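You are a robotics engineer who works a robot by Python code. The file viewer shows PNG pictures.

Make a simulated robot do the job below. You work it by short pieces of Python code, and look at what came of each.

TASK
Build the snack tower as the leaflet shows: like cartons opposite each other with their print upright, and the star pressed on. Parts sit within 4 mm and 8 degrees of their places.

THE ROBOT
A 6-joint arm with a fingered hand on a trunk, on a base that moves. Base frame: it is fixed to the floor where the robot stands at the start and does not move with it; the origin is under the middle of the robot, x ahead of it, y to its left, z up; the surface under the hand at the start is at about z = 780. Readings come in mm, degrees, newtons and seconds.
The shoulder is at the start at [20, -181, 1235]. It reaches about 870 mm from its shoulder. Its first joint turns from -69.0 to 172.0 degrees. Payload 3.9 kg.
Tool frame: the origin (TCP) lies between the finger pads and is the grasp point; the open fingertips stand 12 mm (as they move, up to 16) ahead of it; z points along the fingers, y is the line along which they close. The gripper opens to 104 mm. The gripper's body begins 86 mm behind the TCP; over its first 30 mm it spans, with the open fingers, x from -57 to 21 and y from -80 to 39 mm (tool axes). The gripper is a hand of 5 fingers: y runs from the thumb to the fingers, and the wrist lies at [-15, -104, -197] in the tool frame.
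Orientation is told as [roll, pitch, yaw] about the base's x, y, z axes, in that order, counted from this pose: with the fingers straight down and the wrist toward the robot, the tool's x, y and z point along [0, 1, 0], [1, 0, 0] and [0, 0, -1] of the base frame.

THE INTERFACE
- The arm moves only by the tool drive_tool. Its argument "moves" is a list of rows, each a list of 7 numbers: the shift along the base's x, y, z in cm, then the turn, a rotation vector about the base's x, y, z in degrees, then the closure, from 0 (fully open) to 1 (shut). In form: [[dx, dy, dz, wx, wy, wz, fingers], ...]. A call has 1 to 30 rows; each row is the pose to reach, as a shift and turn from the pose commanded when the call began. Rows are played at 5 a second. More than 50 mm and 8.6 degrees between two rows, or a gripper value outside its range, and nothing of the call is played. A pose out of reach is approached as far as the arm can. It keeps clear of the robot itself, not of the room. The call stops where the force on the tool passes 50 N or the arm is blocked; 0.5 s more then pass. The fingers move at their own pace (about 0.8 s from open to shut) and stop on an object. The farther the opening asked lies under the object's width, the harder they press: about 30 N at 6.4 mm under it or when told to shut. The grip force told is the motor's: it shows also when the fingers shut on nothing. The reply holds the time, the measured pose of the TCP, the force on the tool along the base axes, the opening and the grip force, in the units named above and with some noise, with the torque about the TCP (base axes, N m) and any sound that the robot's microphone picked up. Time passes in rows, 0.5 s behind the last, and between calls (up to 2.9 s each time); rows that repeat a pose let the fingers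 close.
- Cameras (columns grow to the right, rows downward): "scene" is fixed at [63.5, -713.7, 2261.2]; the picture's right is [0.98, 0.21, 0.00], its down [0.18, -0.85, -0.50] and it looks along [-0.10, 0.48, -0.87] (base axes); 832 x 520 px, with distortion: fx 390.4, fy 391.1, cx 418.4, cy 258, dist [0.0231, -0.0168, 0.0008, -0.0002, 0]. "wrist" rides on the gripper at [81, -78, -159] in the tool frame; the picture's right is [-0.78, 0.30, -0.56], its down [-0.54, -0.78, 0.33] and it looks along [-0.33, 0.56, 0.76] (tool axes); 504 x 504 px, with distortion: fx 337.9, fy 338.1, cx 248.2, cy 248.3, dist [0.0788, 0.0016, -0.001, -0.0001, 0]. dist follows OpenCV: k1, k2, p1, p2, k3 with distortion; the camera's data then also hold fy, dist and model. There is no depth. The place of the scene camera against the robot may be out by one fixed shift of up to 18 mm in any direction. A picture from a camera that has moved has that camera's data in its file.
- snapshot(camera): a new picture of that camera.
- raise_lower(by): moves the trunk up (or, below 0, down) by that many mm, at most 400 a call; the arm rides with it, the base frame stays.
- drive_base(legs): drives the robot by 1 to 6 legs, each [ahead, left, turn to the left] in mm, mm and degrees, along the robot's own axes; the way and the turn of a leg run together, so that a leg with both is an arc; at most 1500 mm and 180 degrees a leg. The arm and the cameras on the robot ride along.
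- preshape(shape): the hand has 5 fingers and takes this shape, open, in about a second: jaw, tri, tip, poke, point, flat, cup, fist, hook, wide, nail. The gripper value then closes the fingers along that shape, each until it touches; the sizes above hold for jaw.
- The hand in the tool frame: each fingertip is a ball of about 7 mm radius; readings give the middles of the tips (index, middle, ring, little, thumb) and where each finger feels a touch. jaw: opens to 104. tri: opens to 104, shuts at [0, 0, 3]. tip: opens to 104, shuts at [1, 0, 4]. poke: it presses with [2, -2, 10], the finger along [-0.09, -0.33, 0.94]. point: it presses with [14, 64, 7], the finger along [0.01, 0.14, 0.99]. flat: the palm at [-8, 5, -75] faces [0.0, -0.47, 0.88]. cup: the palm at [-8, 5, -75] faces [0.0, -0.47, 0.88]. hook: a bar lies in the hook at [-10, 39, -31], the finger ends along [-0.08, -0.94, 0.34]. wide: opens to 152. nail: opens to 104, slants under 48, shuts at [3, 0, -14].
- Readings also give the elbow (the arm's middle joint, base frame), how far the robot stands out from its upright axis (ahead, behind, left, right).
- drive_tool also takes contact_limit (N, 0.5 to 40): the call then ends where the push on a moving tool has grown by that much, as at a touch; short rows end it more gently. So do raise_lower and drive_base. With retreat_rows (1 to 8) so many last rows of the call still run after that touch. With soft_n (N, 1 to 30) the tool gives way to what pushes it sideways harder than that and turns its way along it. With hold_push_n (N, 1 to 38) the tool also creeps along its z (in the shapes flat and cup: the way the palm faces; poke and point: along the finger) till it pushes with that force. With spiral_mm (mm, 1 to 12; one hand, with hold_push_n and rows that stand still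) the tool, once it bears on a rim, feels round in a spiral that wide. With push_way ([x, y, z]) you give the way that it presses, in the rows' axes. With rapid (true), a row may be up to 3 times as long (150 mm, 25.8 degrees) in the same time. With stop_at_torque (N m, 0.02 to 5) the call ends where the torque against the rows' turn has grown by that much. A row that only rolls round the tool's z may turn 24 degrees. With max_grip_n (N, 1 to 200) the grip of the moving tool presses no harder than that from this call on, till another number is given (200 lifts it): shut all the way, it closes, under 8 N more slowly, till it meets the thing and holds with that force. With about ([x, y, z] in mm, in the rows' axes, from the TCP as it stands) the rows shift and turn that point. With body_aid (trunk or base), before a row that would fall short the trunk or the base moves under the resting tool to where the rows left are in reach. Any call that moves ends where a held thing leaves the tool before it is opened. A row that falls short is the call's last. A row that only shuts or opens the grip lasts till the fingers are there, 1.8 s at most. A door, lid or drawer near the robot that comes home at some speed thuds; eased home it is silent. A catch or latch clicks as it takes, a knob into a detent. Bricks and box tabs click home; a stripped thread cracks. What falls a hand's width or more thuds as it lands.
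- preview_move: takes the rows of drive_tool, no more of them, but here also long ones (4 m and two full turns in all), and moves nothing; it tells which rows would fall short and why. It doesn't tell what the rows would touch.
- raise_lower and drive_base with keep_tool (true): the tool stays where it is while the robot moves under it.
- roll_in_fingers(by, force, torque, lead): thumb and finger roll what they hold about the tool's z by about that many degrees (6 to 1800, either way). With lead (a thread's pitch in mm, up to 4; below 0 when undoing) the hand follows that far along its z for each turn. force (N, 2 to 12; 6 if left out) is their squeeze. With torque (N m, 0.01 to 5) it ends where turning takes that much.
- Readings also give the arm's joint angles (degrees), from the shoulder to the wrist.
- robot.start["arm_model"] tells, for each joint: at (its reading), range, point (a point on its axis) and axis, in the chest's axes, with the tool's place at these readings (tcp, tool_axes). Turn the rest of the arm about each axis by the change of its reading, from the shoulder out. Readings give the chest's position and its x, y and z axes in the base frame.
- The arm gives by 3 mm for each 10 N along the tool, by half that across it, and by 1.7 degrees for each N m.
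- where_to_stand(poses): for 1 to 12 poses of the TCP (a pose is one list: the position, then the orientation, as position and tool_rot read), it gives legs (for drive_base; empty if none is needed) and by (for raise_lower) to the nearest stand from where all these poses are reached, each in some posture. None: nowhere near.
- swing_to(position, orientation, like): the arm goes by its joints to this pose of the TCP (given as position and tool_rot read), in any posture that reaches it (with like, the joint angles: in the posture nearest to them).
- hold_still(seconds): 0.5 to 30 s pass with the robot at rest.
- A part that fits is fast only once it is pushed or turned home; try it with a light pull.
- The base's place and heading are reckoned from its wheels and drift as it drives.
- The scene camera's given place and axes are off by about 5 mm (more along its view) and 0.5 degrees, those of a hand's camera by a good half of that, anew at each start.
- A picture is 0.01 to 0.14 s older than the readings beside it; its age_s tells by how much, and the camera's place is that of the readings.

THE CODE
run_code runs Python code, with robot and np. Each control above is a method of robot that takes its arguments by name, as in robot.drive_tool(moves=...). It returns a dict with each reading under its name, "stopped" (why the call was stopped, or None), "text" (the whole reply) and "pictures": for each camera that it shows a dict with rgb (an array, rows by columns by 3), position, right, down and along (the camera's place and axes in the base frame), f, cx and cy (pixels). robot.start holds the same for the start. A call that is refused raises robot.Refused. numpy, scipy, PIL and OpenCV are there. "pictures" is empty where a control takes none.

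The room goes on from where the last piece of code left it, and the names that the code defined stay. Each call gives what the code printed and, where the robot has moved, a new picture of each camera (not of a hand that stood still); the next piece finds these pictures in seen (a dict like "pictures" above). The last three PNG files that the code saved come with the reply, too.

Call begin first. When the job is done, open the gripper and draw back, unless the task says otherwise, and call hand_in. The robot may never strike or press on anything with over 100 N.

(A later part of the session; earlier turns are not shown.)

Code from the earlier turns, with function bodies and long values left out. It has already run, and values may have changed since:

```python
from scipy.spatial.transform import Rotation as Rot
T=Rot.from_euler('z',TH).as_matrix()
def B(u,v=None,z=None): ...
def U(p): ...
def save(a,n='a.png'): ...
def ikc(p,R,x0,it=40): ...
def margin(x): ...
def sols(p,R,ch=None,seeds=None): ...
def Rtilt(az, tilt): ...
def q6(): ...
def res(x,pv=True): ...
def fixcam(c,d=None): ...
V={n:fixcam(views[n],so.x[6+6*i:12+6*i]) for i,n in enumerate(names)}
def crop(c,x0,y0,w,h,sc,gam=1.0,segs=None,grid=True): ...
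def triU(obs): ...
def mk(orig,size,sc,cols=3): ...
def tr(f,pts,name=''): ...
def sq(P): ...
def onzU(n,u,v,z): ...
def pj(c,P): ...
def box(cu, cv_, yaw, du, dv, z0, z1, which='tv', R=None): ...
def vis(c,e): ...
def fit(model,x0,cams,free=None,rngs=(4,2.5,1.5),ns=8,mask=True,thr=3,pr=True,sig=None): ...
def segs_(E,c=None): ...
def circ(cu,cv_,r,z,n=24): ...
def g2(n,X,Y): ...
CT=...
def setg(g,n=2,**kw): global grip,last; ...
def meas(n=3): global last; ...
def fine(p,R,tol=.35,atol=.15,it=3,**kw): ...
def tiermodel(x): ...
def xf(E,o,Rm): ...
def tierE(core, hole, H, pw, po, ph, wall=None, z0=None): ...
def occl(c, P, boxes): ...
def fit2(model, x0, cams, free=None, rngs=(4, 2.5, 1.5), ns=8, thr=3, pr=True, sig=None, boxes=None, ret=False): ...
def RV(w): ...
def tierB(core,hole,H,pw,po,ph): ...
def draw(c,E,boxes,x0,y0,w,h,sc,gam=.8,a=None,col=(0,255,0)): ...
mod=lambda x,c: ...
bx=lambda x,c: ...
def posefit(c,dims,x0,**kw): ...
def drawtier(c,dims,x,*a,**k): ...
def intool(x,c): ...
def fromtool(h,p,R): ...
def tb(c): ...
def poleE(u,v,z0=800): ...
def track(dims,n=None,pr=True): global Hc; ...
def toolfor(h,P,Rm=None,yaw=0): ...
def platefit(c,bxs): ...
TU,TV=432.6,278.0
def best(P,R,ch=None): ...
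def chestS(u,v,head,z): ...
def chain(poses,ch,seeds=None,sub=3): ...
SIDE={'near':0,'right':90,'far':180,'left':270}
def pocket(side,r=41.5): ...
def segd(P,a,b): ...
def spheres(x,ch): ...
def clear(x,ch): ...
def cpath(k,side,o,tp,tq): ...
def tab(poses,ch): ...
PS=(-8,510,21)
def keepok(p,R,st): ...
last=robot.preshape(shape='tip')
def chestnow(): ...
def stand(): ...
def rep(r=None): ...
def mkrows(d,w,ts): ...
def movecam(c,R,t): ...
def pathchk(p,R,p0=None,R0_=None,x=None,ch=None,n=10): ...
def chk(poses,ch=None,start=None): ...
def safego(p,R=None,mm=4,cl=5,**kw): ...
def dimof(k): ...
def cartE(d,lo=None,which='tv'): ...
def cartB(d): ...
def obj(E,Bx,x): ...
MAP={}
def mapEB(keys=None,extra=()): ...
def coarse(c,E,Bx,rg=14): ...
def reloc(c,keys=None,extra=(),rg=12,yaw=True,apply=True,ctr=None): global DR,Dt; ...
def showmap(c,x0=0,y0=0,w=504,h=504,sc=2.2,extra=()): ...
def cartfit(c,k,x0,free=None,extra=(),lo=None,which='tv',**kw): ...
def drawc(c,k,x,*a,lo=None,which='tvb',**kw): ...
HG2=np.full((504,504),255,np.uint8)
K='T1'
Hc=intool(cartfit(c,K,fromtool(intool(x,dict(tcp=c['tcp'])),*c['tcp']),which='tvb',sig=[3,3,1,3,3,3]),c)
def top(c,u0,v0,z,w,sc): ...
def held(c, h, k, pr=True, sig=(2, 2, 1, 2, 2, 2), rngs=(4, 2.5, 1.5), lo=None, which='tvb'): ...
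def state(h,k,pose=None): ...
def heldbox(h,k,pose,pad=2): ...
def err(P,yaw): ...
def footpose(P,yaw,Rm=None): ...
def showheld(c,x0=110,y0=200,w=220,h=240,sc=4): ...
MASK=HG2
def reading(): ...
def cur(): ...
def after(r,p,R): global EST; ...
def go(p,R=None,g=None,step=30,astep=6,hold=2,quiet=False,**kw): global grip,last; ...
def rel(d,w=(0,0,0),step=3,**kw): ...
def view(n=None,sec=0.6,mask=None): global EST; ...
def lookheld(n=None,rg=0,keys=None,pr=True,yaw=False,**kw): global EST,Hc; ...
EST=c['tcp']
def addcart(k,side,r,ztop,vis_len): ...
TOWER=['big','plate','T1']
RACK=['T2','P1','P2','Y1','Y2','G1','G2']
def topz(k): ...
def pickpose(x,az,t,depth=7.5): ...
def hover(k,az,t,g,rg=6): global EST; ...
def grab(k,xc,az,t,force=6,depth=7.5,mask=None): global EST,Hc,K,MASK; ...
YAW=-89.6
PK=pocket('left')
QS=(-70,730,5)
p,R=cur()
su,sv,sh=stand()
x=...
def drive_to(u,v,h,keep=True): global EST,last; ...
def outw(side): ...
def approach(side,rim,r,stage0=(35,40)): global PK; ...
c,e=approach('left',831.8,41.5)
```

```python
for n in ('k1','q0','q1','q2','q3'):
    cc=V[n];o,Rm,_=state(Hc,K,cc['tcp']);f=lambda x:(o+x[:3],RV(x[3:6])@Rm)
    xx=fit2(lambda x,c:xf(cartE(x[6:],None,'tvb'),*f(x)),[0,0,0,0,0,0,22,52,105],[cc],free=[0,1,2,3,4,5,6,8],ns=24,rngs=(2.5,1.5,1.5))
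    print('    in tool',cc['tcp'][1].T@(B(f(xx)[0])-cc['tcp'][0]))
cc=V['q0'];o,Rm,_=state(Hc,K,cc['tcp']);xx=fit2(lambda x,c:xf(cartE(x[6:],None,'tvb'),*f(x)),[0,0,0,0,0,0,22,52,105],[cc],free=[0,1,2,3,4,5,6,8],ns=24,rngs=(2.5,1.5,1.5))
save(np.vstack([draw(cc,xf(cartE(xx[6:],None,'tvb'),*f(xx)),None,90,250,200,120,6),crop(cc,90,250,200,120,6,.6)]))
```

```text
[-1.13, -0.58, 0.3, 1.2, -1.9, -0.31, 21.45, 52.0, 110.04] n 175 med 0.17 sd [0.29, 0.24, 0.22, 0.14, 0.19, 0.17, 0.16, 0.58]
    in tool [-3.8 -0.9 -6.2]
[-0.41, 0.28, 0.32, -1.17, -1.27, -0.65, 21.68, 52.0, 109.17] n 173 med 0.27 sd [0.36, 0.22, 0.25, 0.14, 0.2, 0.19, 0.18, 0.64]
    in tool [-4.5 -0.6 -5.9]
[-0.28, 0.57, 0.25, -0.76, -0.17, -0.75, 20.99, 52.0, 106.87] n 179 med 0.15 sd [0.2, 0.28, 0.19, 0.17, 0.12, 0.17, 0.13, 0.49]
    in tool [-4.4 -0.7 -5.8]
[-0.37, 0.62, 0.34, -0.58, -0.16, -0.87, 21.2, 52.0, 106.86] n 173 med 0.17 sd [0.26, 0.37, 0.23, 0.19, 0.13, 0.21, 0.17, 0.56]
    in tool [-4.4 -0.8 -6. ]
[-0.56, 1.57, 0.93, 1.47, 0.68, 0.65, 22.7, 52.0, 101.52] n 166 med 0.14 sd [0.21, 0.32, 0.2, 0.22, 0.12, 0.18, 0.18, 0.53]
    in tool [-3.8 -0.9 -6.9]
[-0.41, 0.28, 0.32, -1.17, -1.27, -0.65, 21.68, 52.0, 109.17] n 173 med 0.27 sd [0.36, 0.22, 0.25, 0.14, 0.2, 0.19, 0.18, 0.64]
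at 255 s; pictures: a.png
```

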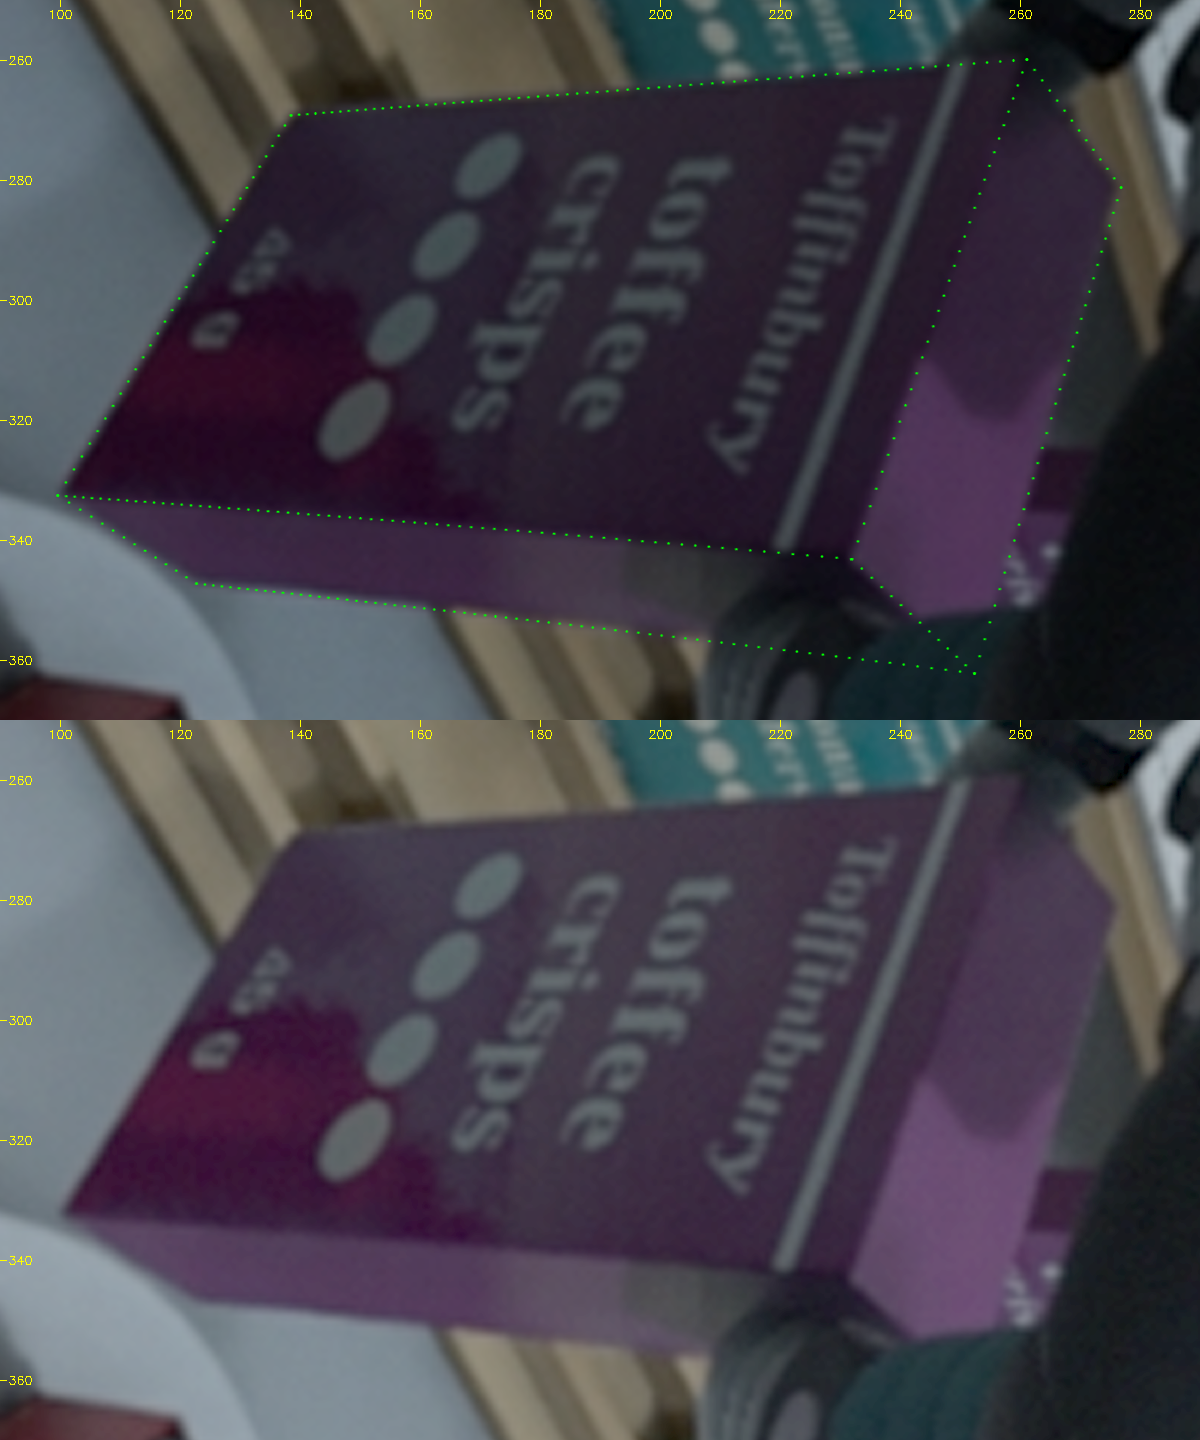

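```python
def heldy(c,h,k,pr=True,lo=None,which='tvb'):
    # only the slide along the closing line is free
    p,R=c['tcp'];o=U(p+R@h[0]);Rm=T.T@R@h[1];d=dimof(k);E0=cartE(d,lo,which);B0=cartB(d);oth=sum([MAP[j][1] for j in MAP],[]);y=U(R[:,1])
    f=lambda x:(o+x[0]*y,Rm)
    x=fit2(lambda x,c:xf(E0,*f(x)),np.zeros(1),[c],boxes=lambda x,c:[(*f(x),*b) for b in B0]+oth,ns=14,sig=[1],pr=pr,rngs=(2,1.5))
    return h[0]+[0,x[0],0],h[1]
def lookheld(n=None,rg=0,keys=None,pr=True,yaw=False,**kw):
    global Hc,EST
    c=view(n,mask=MASK)
    reloc(c,keys or TOWER,extra=heldbox(Hc,K,c['tcp']),rg=rg,yaw=yaw,ctr=[TU,TV,850])
    Hc=heldy(c,Hc,K,pr=pr,**kw);EST=c['tcp'];return c
Hc=intool([672.06,266.58,895.5,0,0,6.77],dict(tcp=pickpose([672.06,266.58,895.5],186.8,-25)))
Hc=(np.array([-4.3,-.6,-5.9]),Hc[1])
c=lookheld(yaw=True);e,w=err([*PK,831.8],YAW)
save(showheld(c,50,240,240,220,3.2))
```

```text
[0.1, 0.03, 0.0, -0.01] n 262 med 0.3 sd [0.04, 0.09, 0.15, 0.08]
[-0.42] n 88 med 0.42 sd [0.05]
foot [433.7 319.5 836.1] err [1.07, -0.04, 4.31] rot err [-0.84, -1.13, 0.34] in tool [-4.3 -1.  -5.9]
at 256 s; pictures: scene, wrist, a.png
```

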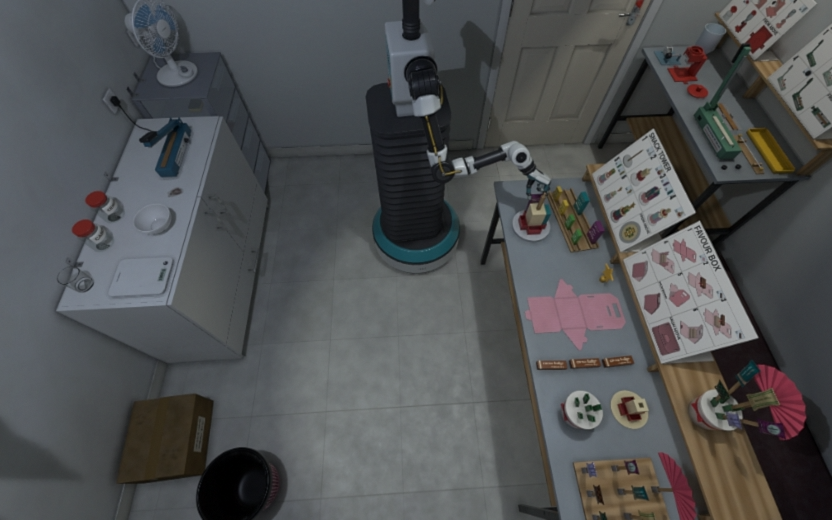

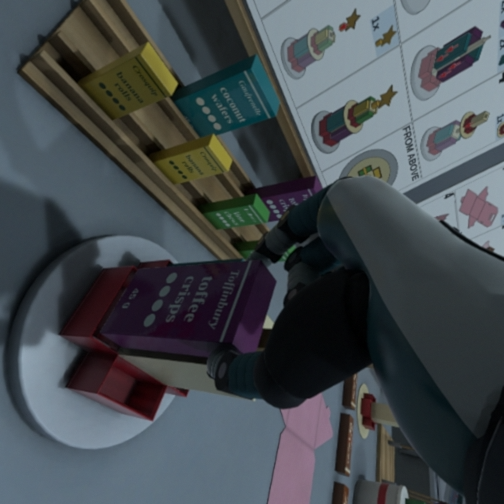

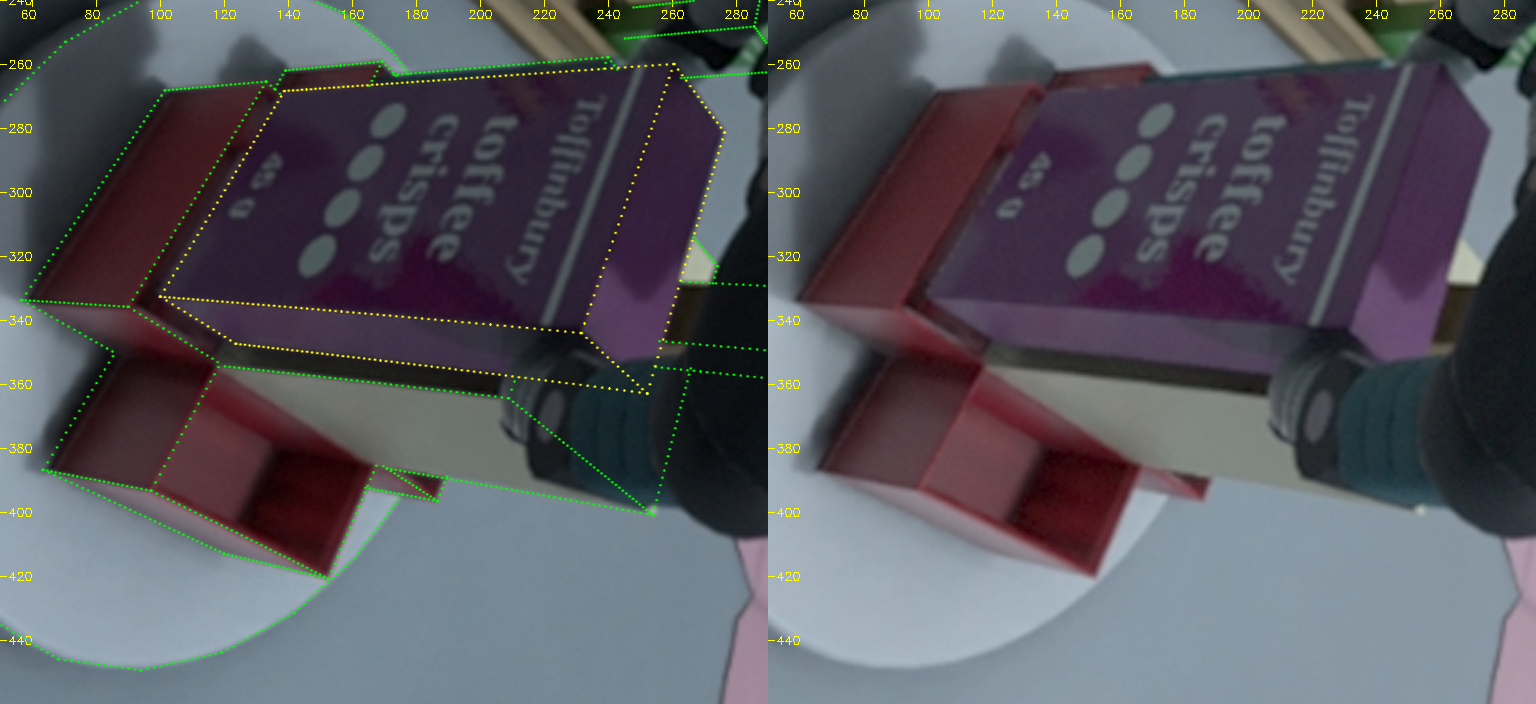

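```python
def insert(rim,floor,lim=2):
    go(*footpose([*PK,rim+3],YAW),step=2,contact_limit=2.5,quiet=True);assert not last['stopped']
    r=rel([0,0,-11],step=1,contact_limit=lim)
    if r['stopped']:
        c=lookheld();err([*PK,rim],YAW);return False
    r=rel([0,0,(floor+3)-(rim-8)],step=2,contact_limit=2.5)
    if not r['stopped']: r=rel([0,0,-7],step=.7,contact_limit=2)
    c=lookheld();err([*PK,floor],YAW);return True
ok=insert(831.8,796.3)
c=view(mask=MASK);save(showheld(c,50,240,240,220,3.2))
```

```text
t 259.6 U [433.2 319.6 923.7] rpyT [-25.1   0.    0.3] F [-0.2 -0.3 -0.2] gap 47.5 grip 6.2 J [6, 24, 98, -3, -69, 2] stop None
    touch: [[0.2, 25.3, 4.0], -, -, -, [-0.2, -26.6, 3.1]]
t 262.8 U [432.9 319.  898.7] rpyT [-25.1   0.    0.3] F [ 0.   0.1 -0.6] gap 47.5 grip 6.0 J [6, 22, 94, -4, -65, 2] stop None
    touch: [[0.4, 24.8, 4.4], -, -, -, [0.1, -26.9, 3.0]]
t 264.2 U [433.  318.9 898.2] rpyT [-25.1   0.    0.3] F [0.2 0.  0.2] gap 47.4 grip 6.5 J [6, 22, 94, -4, -64, 2] stop stopped in row 5: the force on the tool changed by as much as was asked; the commanded pose now lies on the row's line, as far along as the tool got
    touch: [[-0.4, 24.4, 3.7], -, -, -, [-1.4, -27.5, 3.2]]
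[-0.92, -0.85, 0.54, 0.0] n 253 med 0.37 sd [0.04, 0.09, 0.13]
[-0.17] n 67 med 0.34 sd [0.07]
foot [432.3 318.6 798.2] err [-0.32, -0.93, 1.9] rot err [-0.13, 0.0, -0.26] in tool [-4.3 -1.2 -5.9]
at 265 s; pictures: scene, wrist, a.png
```

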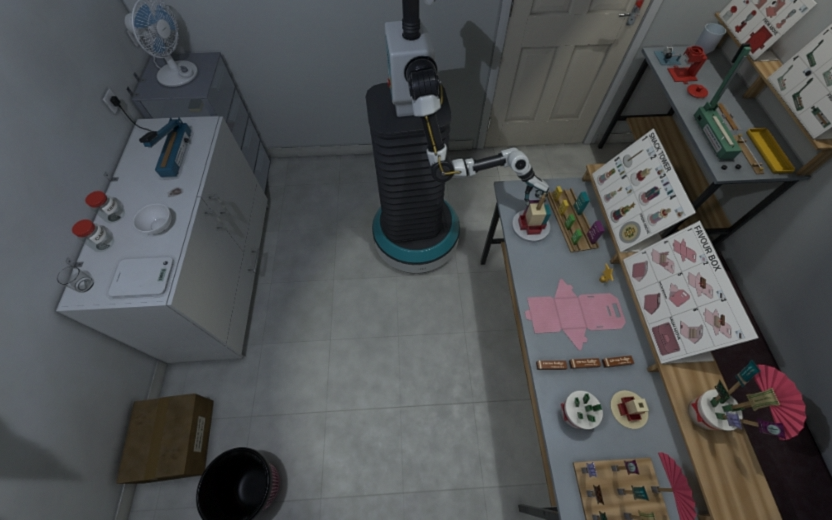

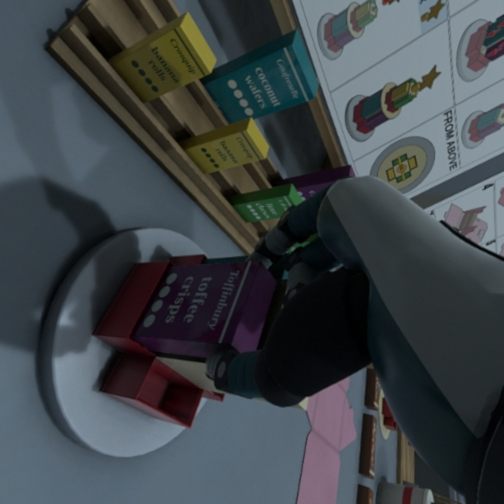

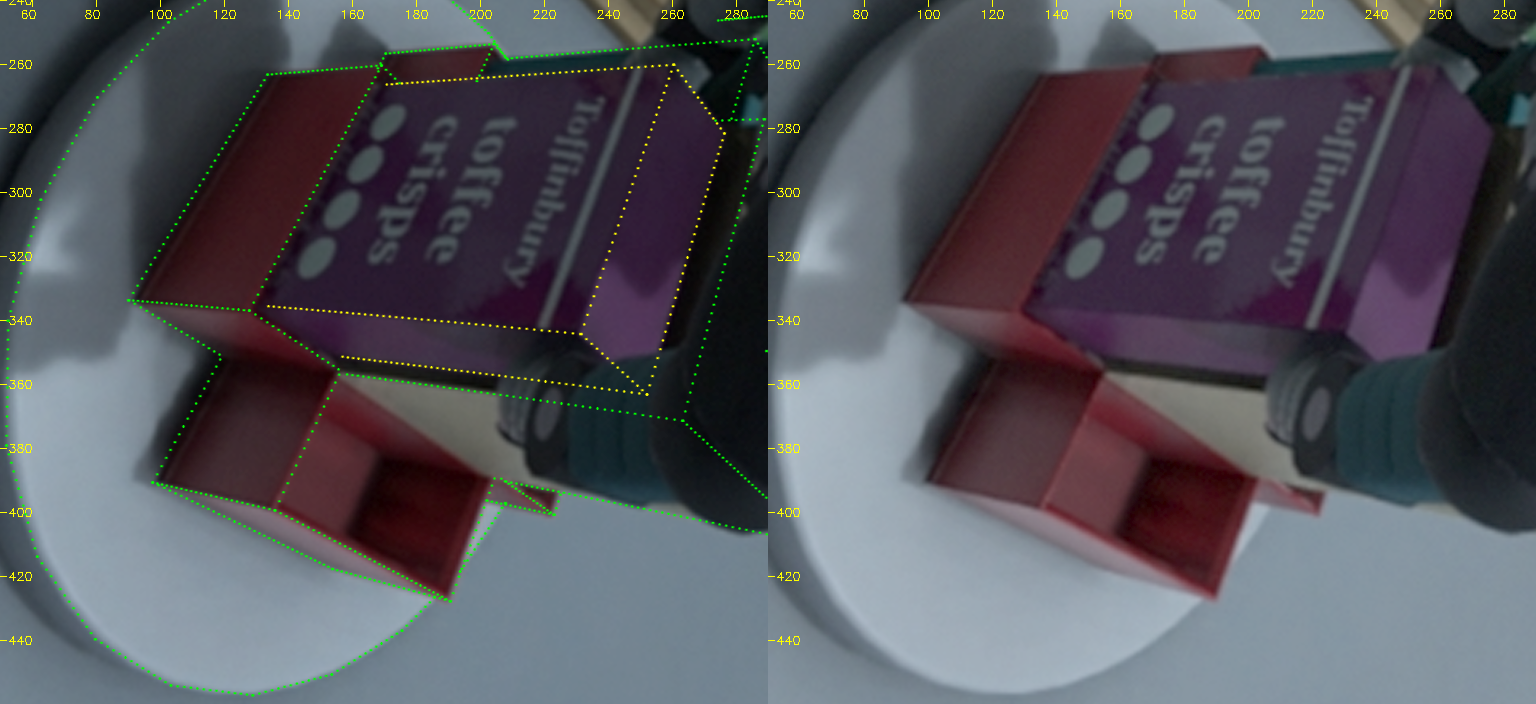

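```python
def release(side,g,up=35,out=14):
    setg(g,6);rep();o=outw(side)
    r=rel([*(o*out),up],step=5,contact_limit=3,quiet=True);assert not r['stopped']
release('left',.37)
addcart('P1','left',41.5,904.5,68);TOWER=['big','plate','T1','P1']
safego(B(440,370,1000),cur()[1],step=20)
c=view('a2');reloc(c,TOWER,rg=0,yaw=False);save(showmap(c,0,200,300,304,3),'b.png')
WP=(B(540,370,1015),Rtilt(150,-25))
safego(*WP)
drive_to(*PS)
c=view('w');reloc(c,RACK+TOWER,rg=12)
p,R=pickpose([*CT['T2'],895.5],186.6,-25)
safego(p+[0,0,110],R,g=.39)
xc=hover('T2',186.6,-25,.39)
```

```text
t 267.4 U [433.9 319.8 897.7] rpyT [-25.1   0.    0.3] F [-0.  -0.1  0.1] gap 65.9 grip 0.1 J [6, 22, 94, -4, -64, 2] stop None
t 271.2 U [440.3 372.1 998.4] rpyT [-25.1   0.    0.3] F [ 0.   0.  -0.2] gap 65.9 grip 0.0 J [14, 17, 108, -8, -85, -4] stop None
[-0.65, 1.82, 0.65, 0.0] n 343 med 0.29 sd [0.04, 0.1, 0.14]
t 275.1 U [ 540.4  367.5 1015.2] rpyT [-25.2  -0.   60.1] F [0.1 0.1 0.1] gap 65.9 grip 0.0 J [29, 34, 86, 51, -76, -63] stop None
keep margin 21 [ 72.5 244.6 225.2] [  2.9  32.4 123.3  31.2 -77.3 -28.7]
t 279.9 U [ 539.5  371.7 1014.6] rpyT [-25.    0.2  60.4] F [ 0.2 -0.6  0.7] gap 65.9 grip 0.0 J [3, 32, 124, 31, -79, -29] stop None
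stand [ -5.8 515.4  21.1]
[-2.07, 0.05, -2.41, 0.38] n 218 med 0.3 sd [0.15, 0.06, 0.18, 0.05]
t 282.7 U [660.9 345.2 995.3] rpyT [-25.2  -0.2  96.6] F [ 0.1 -0.2  0.1] gap 63.7 grip 0.0 J [31, 36, 80, 67, -84, -86] stop None
t 284.1 U [659.1 345.8 931.9] rpyT [-25.2  -0.2  96.6] F [ 0.1  0.2 -0.5] gap 63.7 grip 0.2 J [29, 33, 72, 65, -78, -94] stop None
[0.97, -0.25, 0.52, 0.0] n 164 med 0.26 sd [0.06, 0.09, 0.14]
[661.64, 345.64, 895.5, 0.0, 0.0, 6.76] n 94 med 0.4 sd [0.13, 0.08, 0.25]
at 285 s; pictures: scene, wrist, b.png, a.png
```

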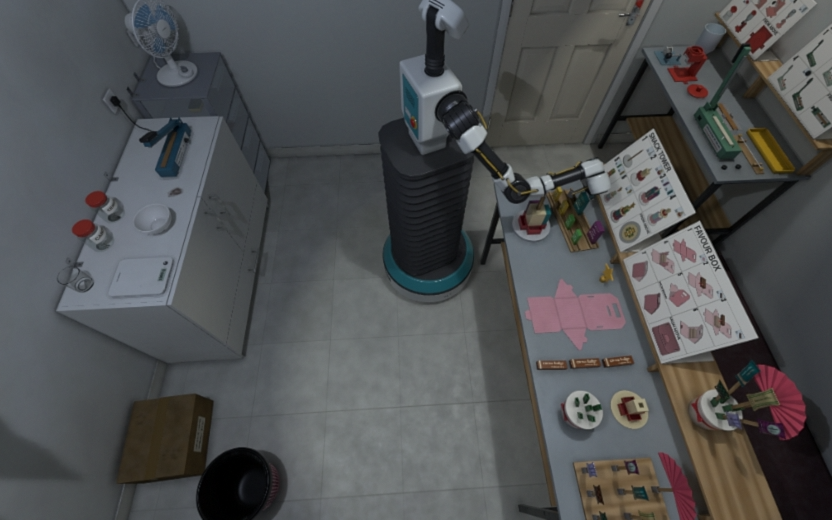

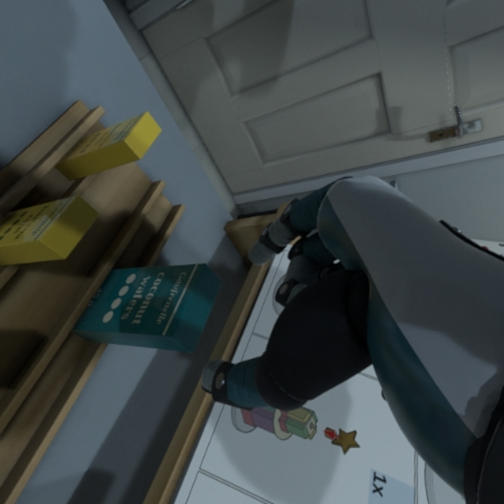

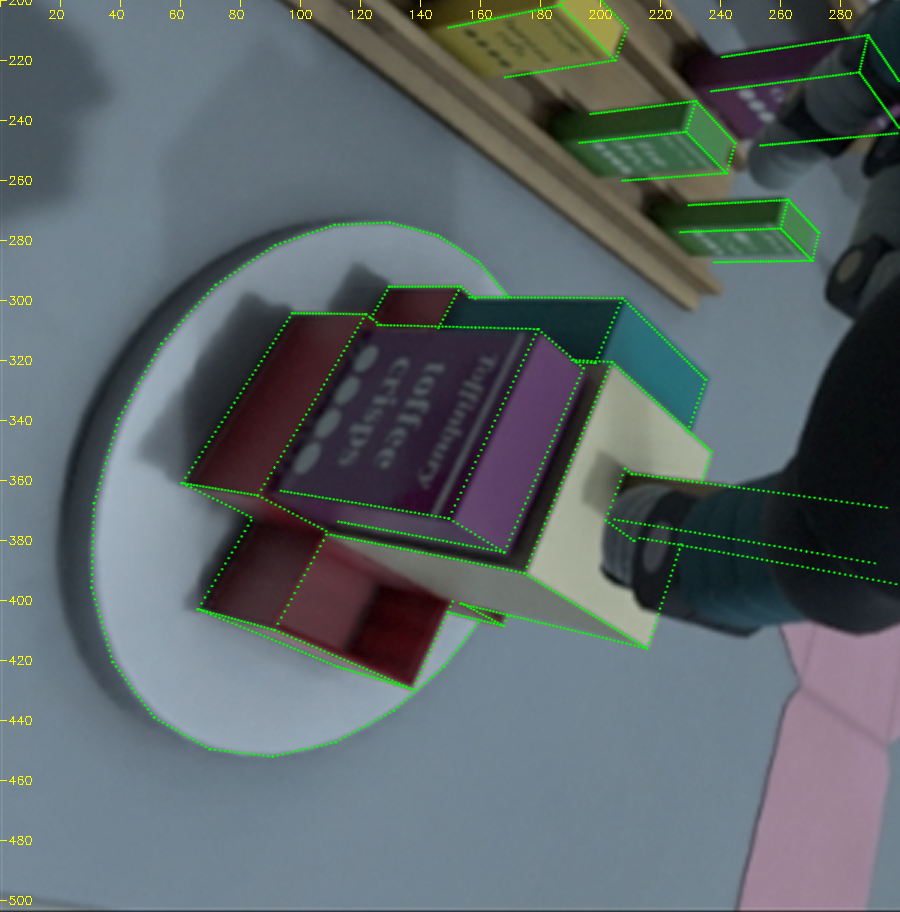

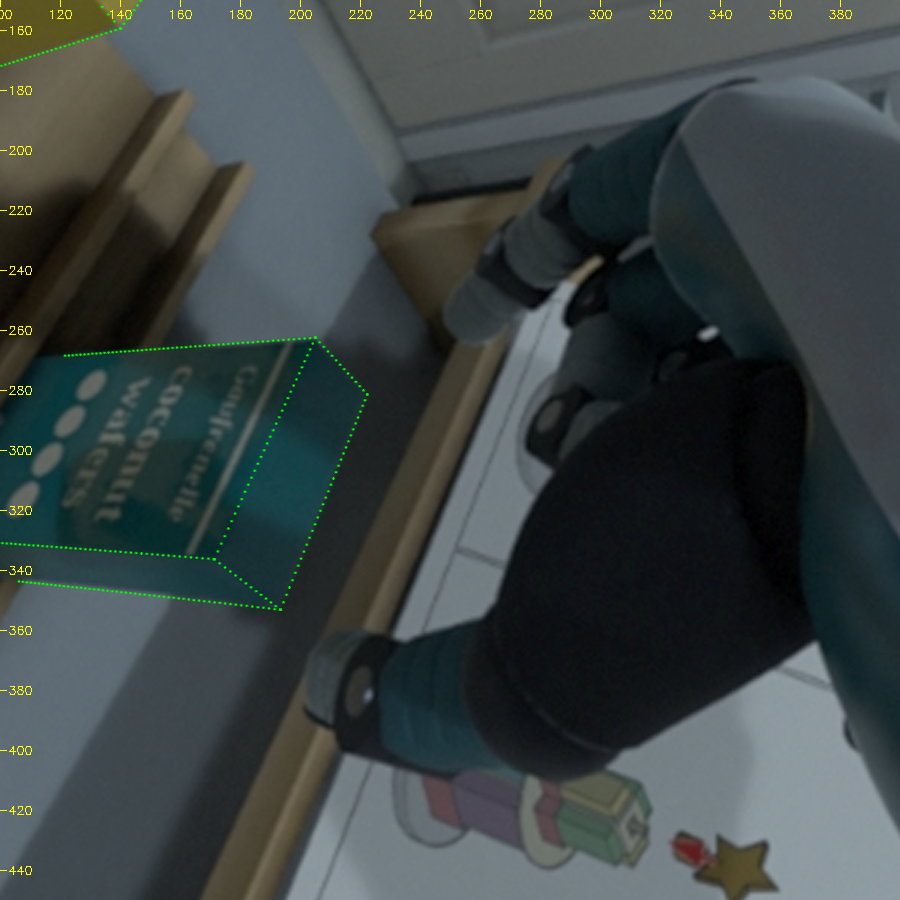

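```python
c=grab('T2',xc,186.7,-25,mask=HG2)
p,R=cur();safego(p+[0,0,110],R,step=20,quiet=True)
WP=(B(540,380,1030),Rtilt(160,-25))
safego(*WP,quiet=True)
drive_to(*QS)
YAW=.4
st=chk([(B(430,410,1030),Rtilt(170,-25)),(B(345,360,1030),Rtilt(180,-25)),(B(345,278,1010),Rtilt(180,-25)),footpose([356,278,872],YAW),footpose([391,278,797],YAW)])
```

```text
[-0.4, 1.61, 1.02, 0.0] n 153 med 0.41 sd [0.05, 0.05, 0.1]
[663.04, 346.53, 895.5, 0.0, 0.0, 6.96] n 48 med 0.27 sd [0.15, 0.15, 0.27]
residual [ 0.5 -0.   0.6]
t 290.2 U [659.7 344.1 886.8] rpyT [-25.    0.2  96.6] F [0.  0.2 0. ] gap 47.5 grip 6.4 J [31, 30, 63, 64, -75, -101] stop None
    touch: [[-0.2, 25.2, 3.9], -, -, -, [-1.1, -26.8, 2.5]]
[-0.18, -1.84, -0.3, 0.08, -0.43, 0.25] n 104 med 0.18 sd [0.29, 0.28, 0.22, 0.13, 0.11, 0.2]
in tool [-4.9 -1.2 -6.7]
keep margin 22 [ 85.  253.9 262.8] [ 32.5  35.5  82.3  60.3 -81.4 -74. ]
t 302.7 U [ 546.2  375.7 1028. ] rpyT [-24.7  -0.1  70. ] F [-0.9  0.6  0. ] gap 46.9 grip 5.6 J [34, 34, 82, 59, -82, -74] stop None
    touch: [[-0.3, 23.8, 3.4], -, -, -, [-0.1, -28.0, 2.9]]
stand [-65.6 725.4   4.7]
  -> [ 430.  410. 1030.] margin 33 clear [68.0, 258.0, 269.0] [8, 54, 111, 79, -70, -66]
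  -> [ 345.  360. 1030.] margin -99 clear [78.0, 351.0, 270.0] [-30, 111, 106, 154, -30, -116]
  -> [ 345.  278. 1010.] margin -99 clear [55.0, 383.0, 248.0] [-32, 105, 91, 156, -42, -127]
  -> [354.3 279.2 970.8] margin -99 clear [46.0, 379.0, 212.0] [-16, 82, 91, 126, -54, -112]
  -> [389.3 279.2 895.8] margin 42 clear [11.0, 319.0, 137.0] [6, 55, 76, 96, -73, -112]
at 303 s; pictures: scene, wrist, a.png
```

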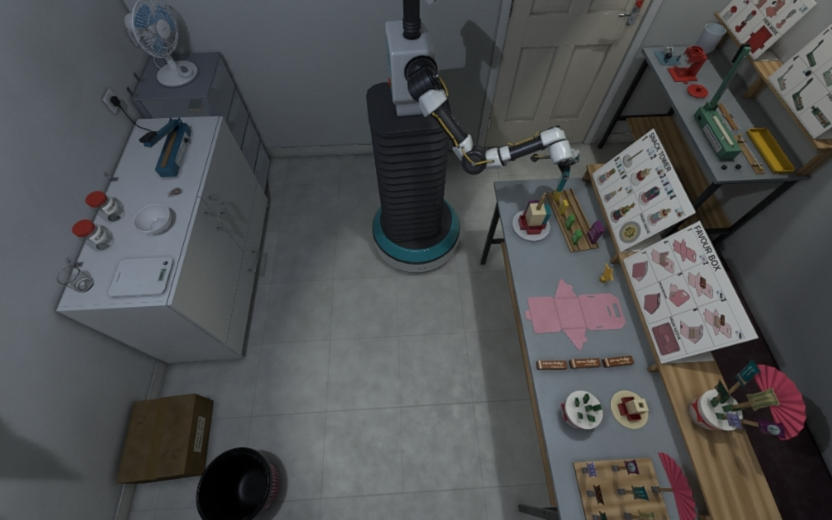

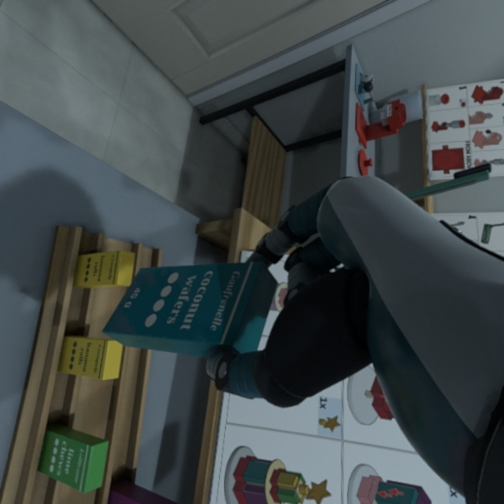

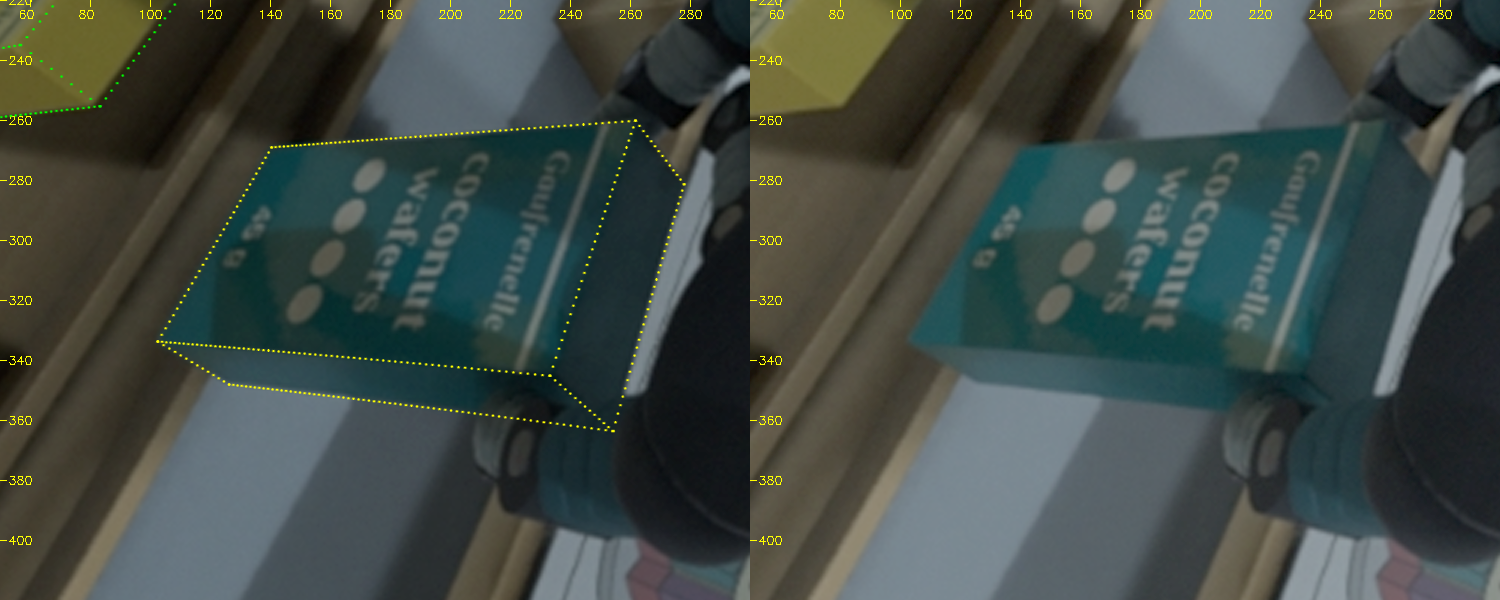

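```python
c=lookheld('w',rg=12,keys=RACK,yaw=False)
poses=[(B(430,410,1020),Rtilt(170,-25)),(B(350,355,1010),Rtilt(180,-25)),(B(350,278,1000),Rtilt(180,-25)),footpose([356,278,872],YAW),footpose([391,278,836],YAW),footpose([391,278,797],YAW)]
for st in [(-150,680,0),(-120,680,0),(-150,720,0)]:
    print(st);ch=chestS(*st,1336);p,R=poses[0];o=[a for a in sols(p,R,ch,[[8,54,111,79,-70,-66]])];chk(poses,ch,(p,R,o[0][1]))
```

```text
[4.36, 0.64, -0.67, 0.0] n 142 med 0.19 sd [0.15, 0.05, 0.2]
[0.63] n 86 med 0.51 sd [0.06]
(-150, 680, 0)
  -> [ 430.  410. 1020.] margin 24 clear [77.0, 338.0, 260.0] [33, 21, 89, 53, -91, -79]
  -> [ 350.  355. 1010.] margin 24 clear [69.0, 344.0, 251.0] [20, 40, 98, 77, -88, -85]
  -> [ 350.  278. 1000.] margin 27 clear [63.0, 397.0, 241.0] [23, 46, 85, 83, -88, -96]
  -> [354.3 278.5 970.8] margin 27 clear [45.0, 379.0, 212.0] [24, 43, 81, 80, -88, -99]
  -> [389.3 278.5 934.8] margin 26 clear [11.0, 332.0, 176.0] [33, 35, 64, 71, -89, -109]
  -> [389.3 278.5 895.8] margin 27 clear [11.0, 319.0, 137.0] [35, 32, 56, 69, -86, -116]
(-120, 680, 0)
  -> [ 430.  410. 1020.] margin 24 clear [77.0, 338.0, 248.0] [27, 24, 98, 56, -91, -75]
  -> [ 350.  355. 1010.] margin 24 clear [69.0, 344.0, 249.0] [13, 46, 105, 82, -82, -82]
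  -> [ 350.  278. 1000.] margin 33 clear [63.0, 397.0, 241.0] [15, 53, 92, 90, -82, -94]
  -> [354.3 278.5 970.8] margin 32 clear [45.0, 379.0, 212.0] [16, 49, 88, 86, -83, -97]
  -> [389.3 278.5 934.8] margin 28 clear [11.0, 332.0, 176.0] [25, 39, 74, 76, -87, -105]
  -> [389.3 278.5 895.8] margin 29 clear [11.0, 319.0, 137.0] [26, 36, 67, 74, -84, -111]
(-150, 720, 0)
  -> [ 430.  410. 1020.] margin 25 clear [77.0, 338.0, 261.0] [34, 26, 85, 59, -90, -82]
  -> [ 350.  355. 1010.] margin 25 clear [69.0, 344.0, 251.0] [22, 44, 92, 81, -88, -90]
  -> [ 350.  278. 1000.] margin 24 clear [63.0, 397.0, 241.0] [27, 48, 76, 84, -91, -103]
  -> [354.3 278.5 970.8] margin 25 clear [45.0, 379.0, 212.0] [28, 44, 71, 81, -90, -106]
  -> [389.3 278.5 934.8] margin 24 clear [11.0, 332.0, 176.0] [40, 36, 51, 70, -90, -118]
  -> [389.3 278.5 895.8] margin 25 clear [11.0, 319.0, 137.0] [45, 34, 38, 67, -86, -127]
at 303 s; pictures: scene, wrist
```

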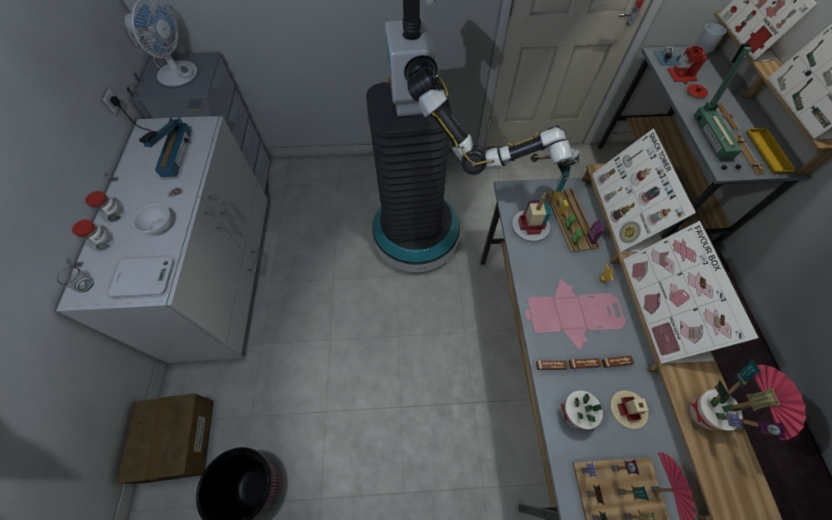

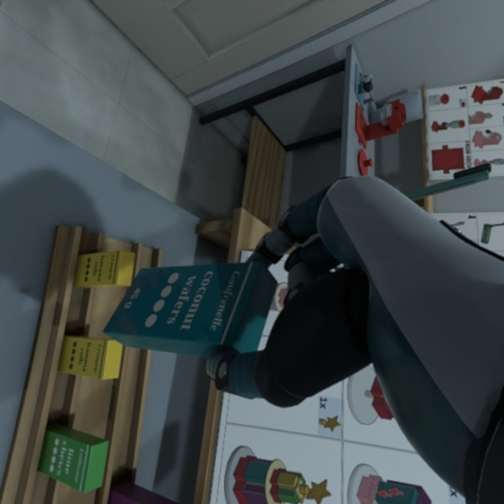

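```python
NS=(-120,680,0)
safego(B(470,410,1025),Rtilt(165,-25),quiet=True)
drive_to(*NS)
safego(B(345,390,1025),Rtilt(180,-25),quiet=True)
c=lookheld('w',rg=12,yaw=True);H1=held(c,Hc,K,sig=(.5,1,.5,1,1,1),rngs=(3,2,1.5));Hc=H1
save(showheld(c,50,240,240,220,3.2),'b.png')
safego(B(345,278,1010),Rtilt(180,-25),quiet=True)
c,e=approach('near',831.8,41.5)
save(showheld(c,50,240,240,220,3.2))
```

```text
keep margin 26 [ 74.1 310.9 257.5] [ 33.2  20.2  89.7  50.  -89.5 -74.8]
t 307.9 U [ 467.   408.5 1024.9] rpyT [-25.1   0.2  75.1] F [-0.   0.2 -0.9] gap 46.9 grip 6.2 J [34, 19, 90, 48, -90, -74] stop None
    touch: [[-0.1, 23.7, 3.5], -, -, -, [-0.5, -28.0, 3.1]]
stand [-118.3  684.2    0.2]
[-0.98, 1.77, 3.19, -0.86] n 162 med 0.27 sd [0.25, 0.06, 0.3, 0.11]
[-0.11] n 92 med 0.53 sd [0.06]
[1.84, 0.07, -1.38, 0.21, 0.84, -0.84] n 103 med 0.21 sd [0.4, 0.29, 0.27, 0.15, 0.15, 0.2]
[1.91, -2.52, -1.74, 0.8] n 252 med 0.31 sd [0.13, 0.04, 0.19, 0.09]
[-0.2] n 104 med 0.35 sd [0.05]
foot [356.2 280.5 873.9] err [-34.89, 2.46, 42.07] rot err [0.11, 0.28, -0.6] in tool [-6.  -0.8 -4.7]
[-0.87, 0.13, -0.21, 0.08] n 268 med 0.28 sd [0.09, 0.04, 0.14, 0.08]
[0.38] n 89 med 0.35 sd [0.06]
foot [385.3 277.9 840.8] err [-5.77, -0.1, 9.01] rot err [-0.12, -0.02, -0.12] in tool [-6.  -0.4 -4.7]
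[0.76, -0.17, 0.89, -0.07] n 290 med 0.32 sd [0.08, 0.04, 0.14, 0.08]
[-0.11] n 87 med 0.37 sd [0.06]
foot [391.3 278.1 836.2] err [0.19, 0.07, 4.4] rot err [-0.16, -0.07, -0.06] in tool [-6.  -0.6 -4.7]
at 318 s; pictures: scene, wrist, b.png, a.png
```

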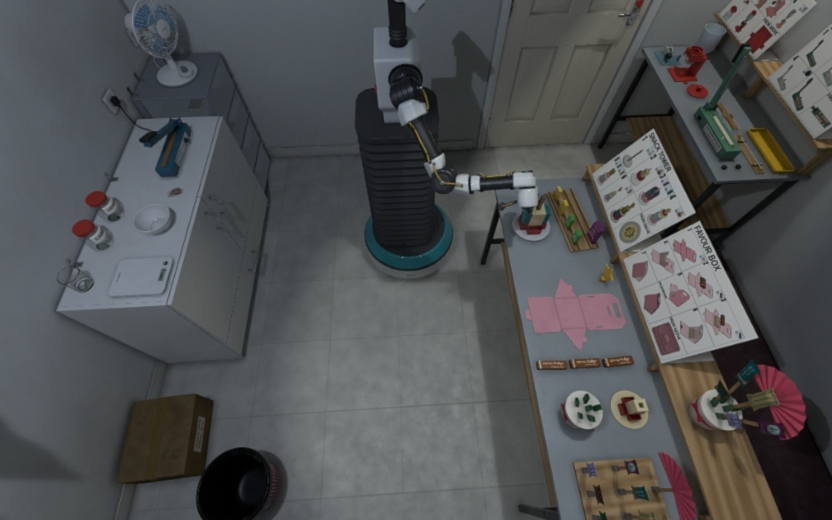

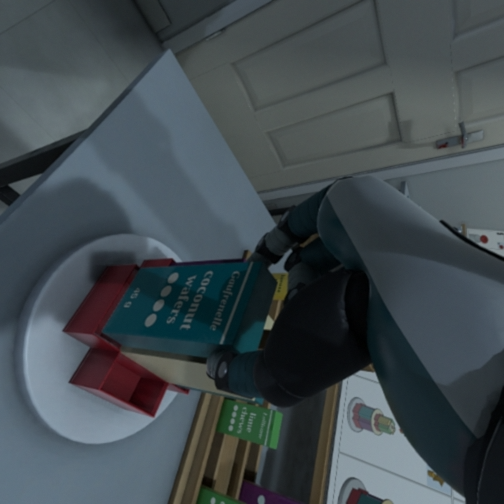

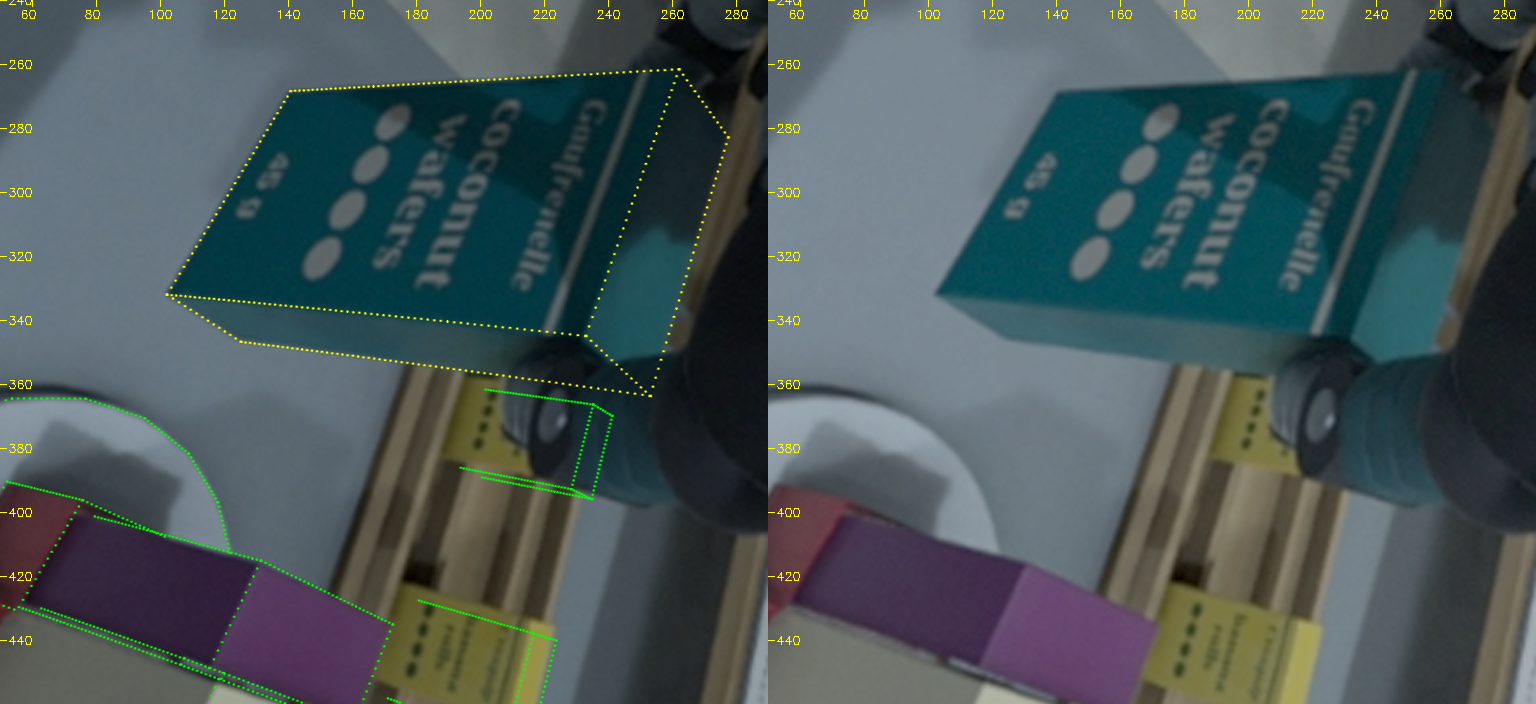

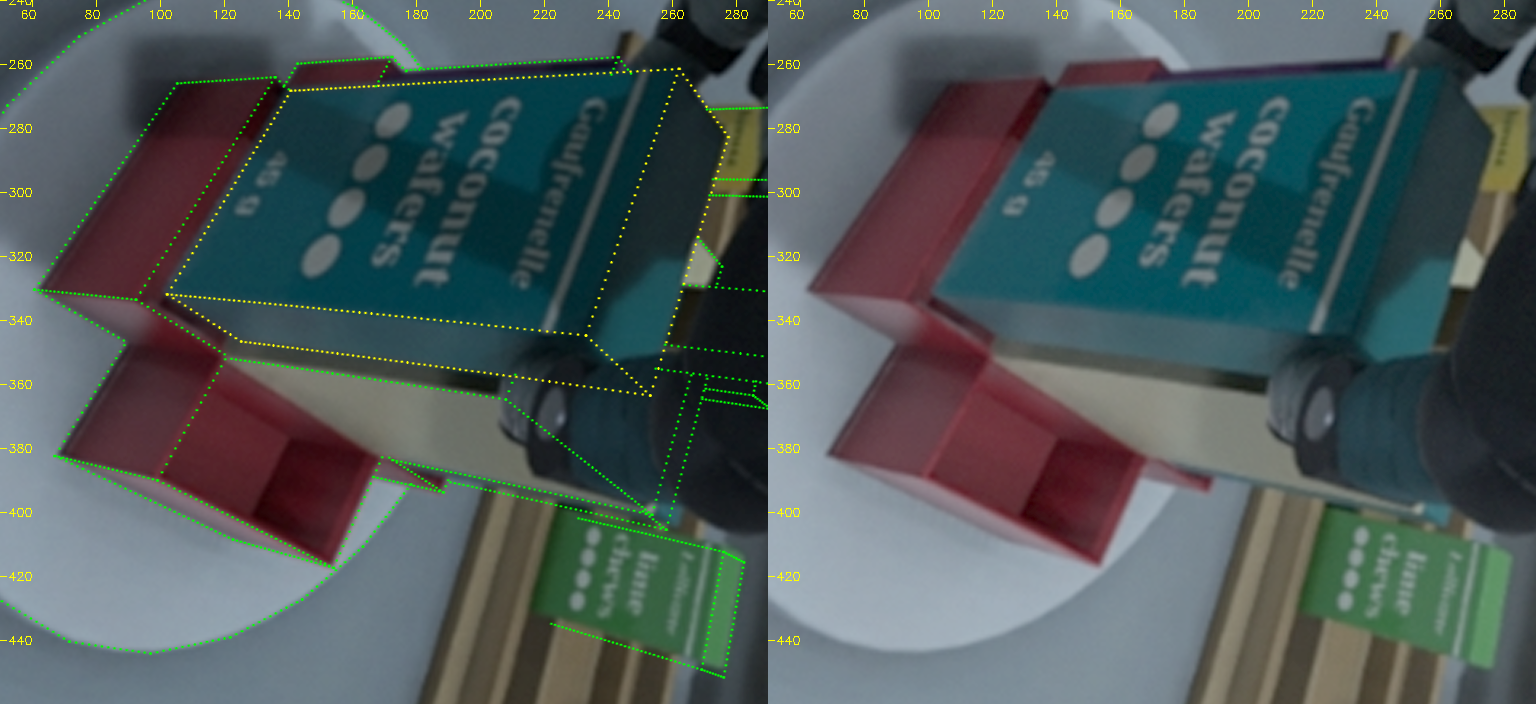

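```python
ok=insert(831.8,796.5)
c=view(mask=MASK);save(showheld(c,50,240,240,220,3.2))
```

```text
t 321.9 U [389.1 277.6 922.4] rpyT [-25.3  -0.1  90.7] F [-0.1 -0.  -0.4] gap 46.6 grip 5.8 J [25, 39, 73, 76, -86, -107] stop None
    touch: [[0.4, 23.5, 4.2], -, -, -, [0.2, -28.2, 3.2]]
t 325.1 U [388.3 277.9 898.9] rpyT [-25.3  -0.1  90.7] F [ 0.4  0.1 -0.1] gap 46.6 grip 6.0 J [25, 37, 69, 75, -85, -110] stop None
    touch: [[0.3, 24.0, 4.1], -, -, -, [-0.8, -27.8, 2.7]]
t 327.0 U [387.8 278.7 895.4] rpyT [-25.3  -0.1  90.6] F [-0.   1.1  0.7] gap 46.7 grip 6.1 J [25, 37, 69, 75, -84, -111] stop stopped in row 7: the force on the tool changed by as much as was asked; the commanded pose now lies on the row's line, as far along as the tool got
    touch: [[-0.3, 24.9, 3.5], -, -, -, [-1.5, -27.6, 2.7]]
[-0.89, 0.62, -1.32, 0.0] n 263 med 0.35 sd [0.09, 0.04, 0.12]
[-0.44] n 49 med 0.43 sd [0.08]
foot [391.7 278.  796.8] err [0.63, -0.01, 0.34] rot err [0.48, -0.05, -0.11] in tool [-6.  -1.  -4.7]
at 328 s; pictures: scene, wrist, a.png
```

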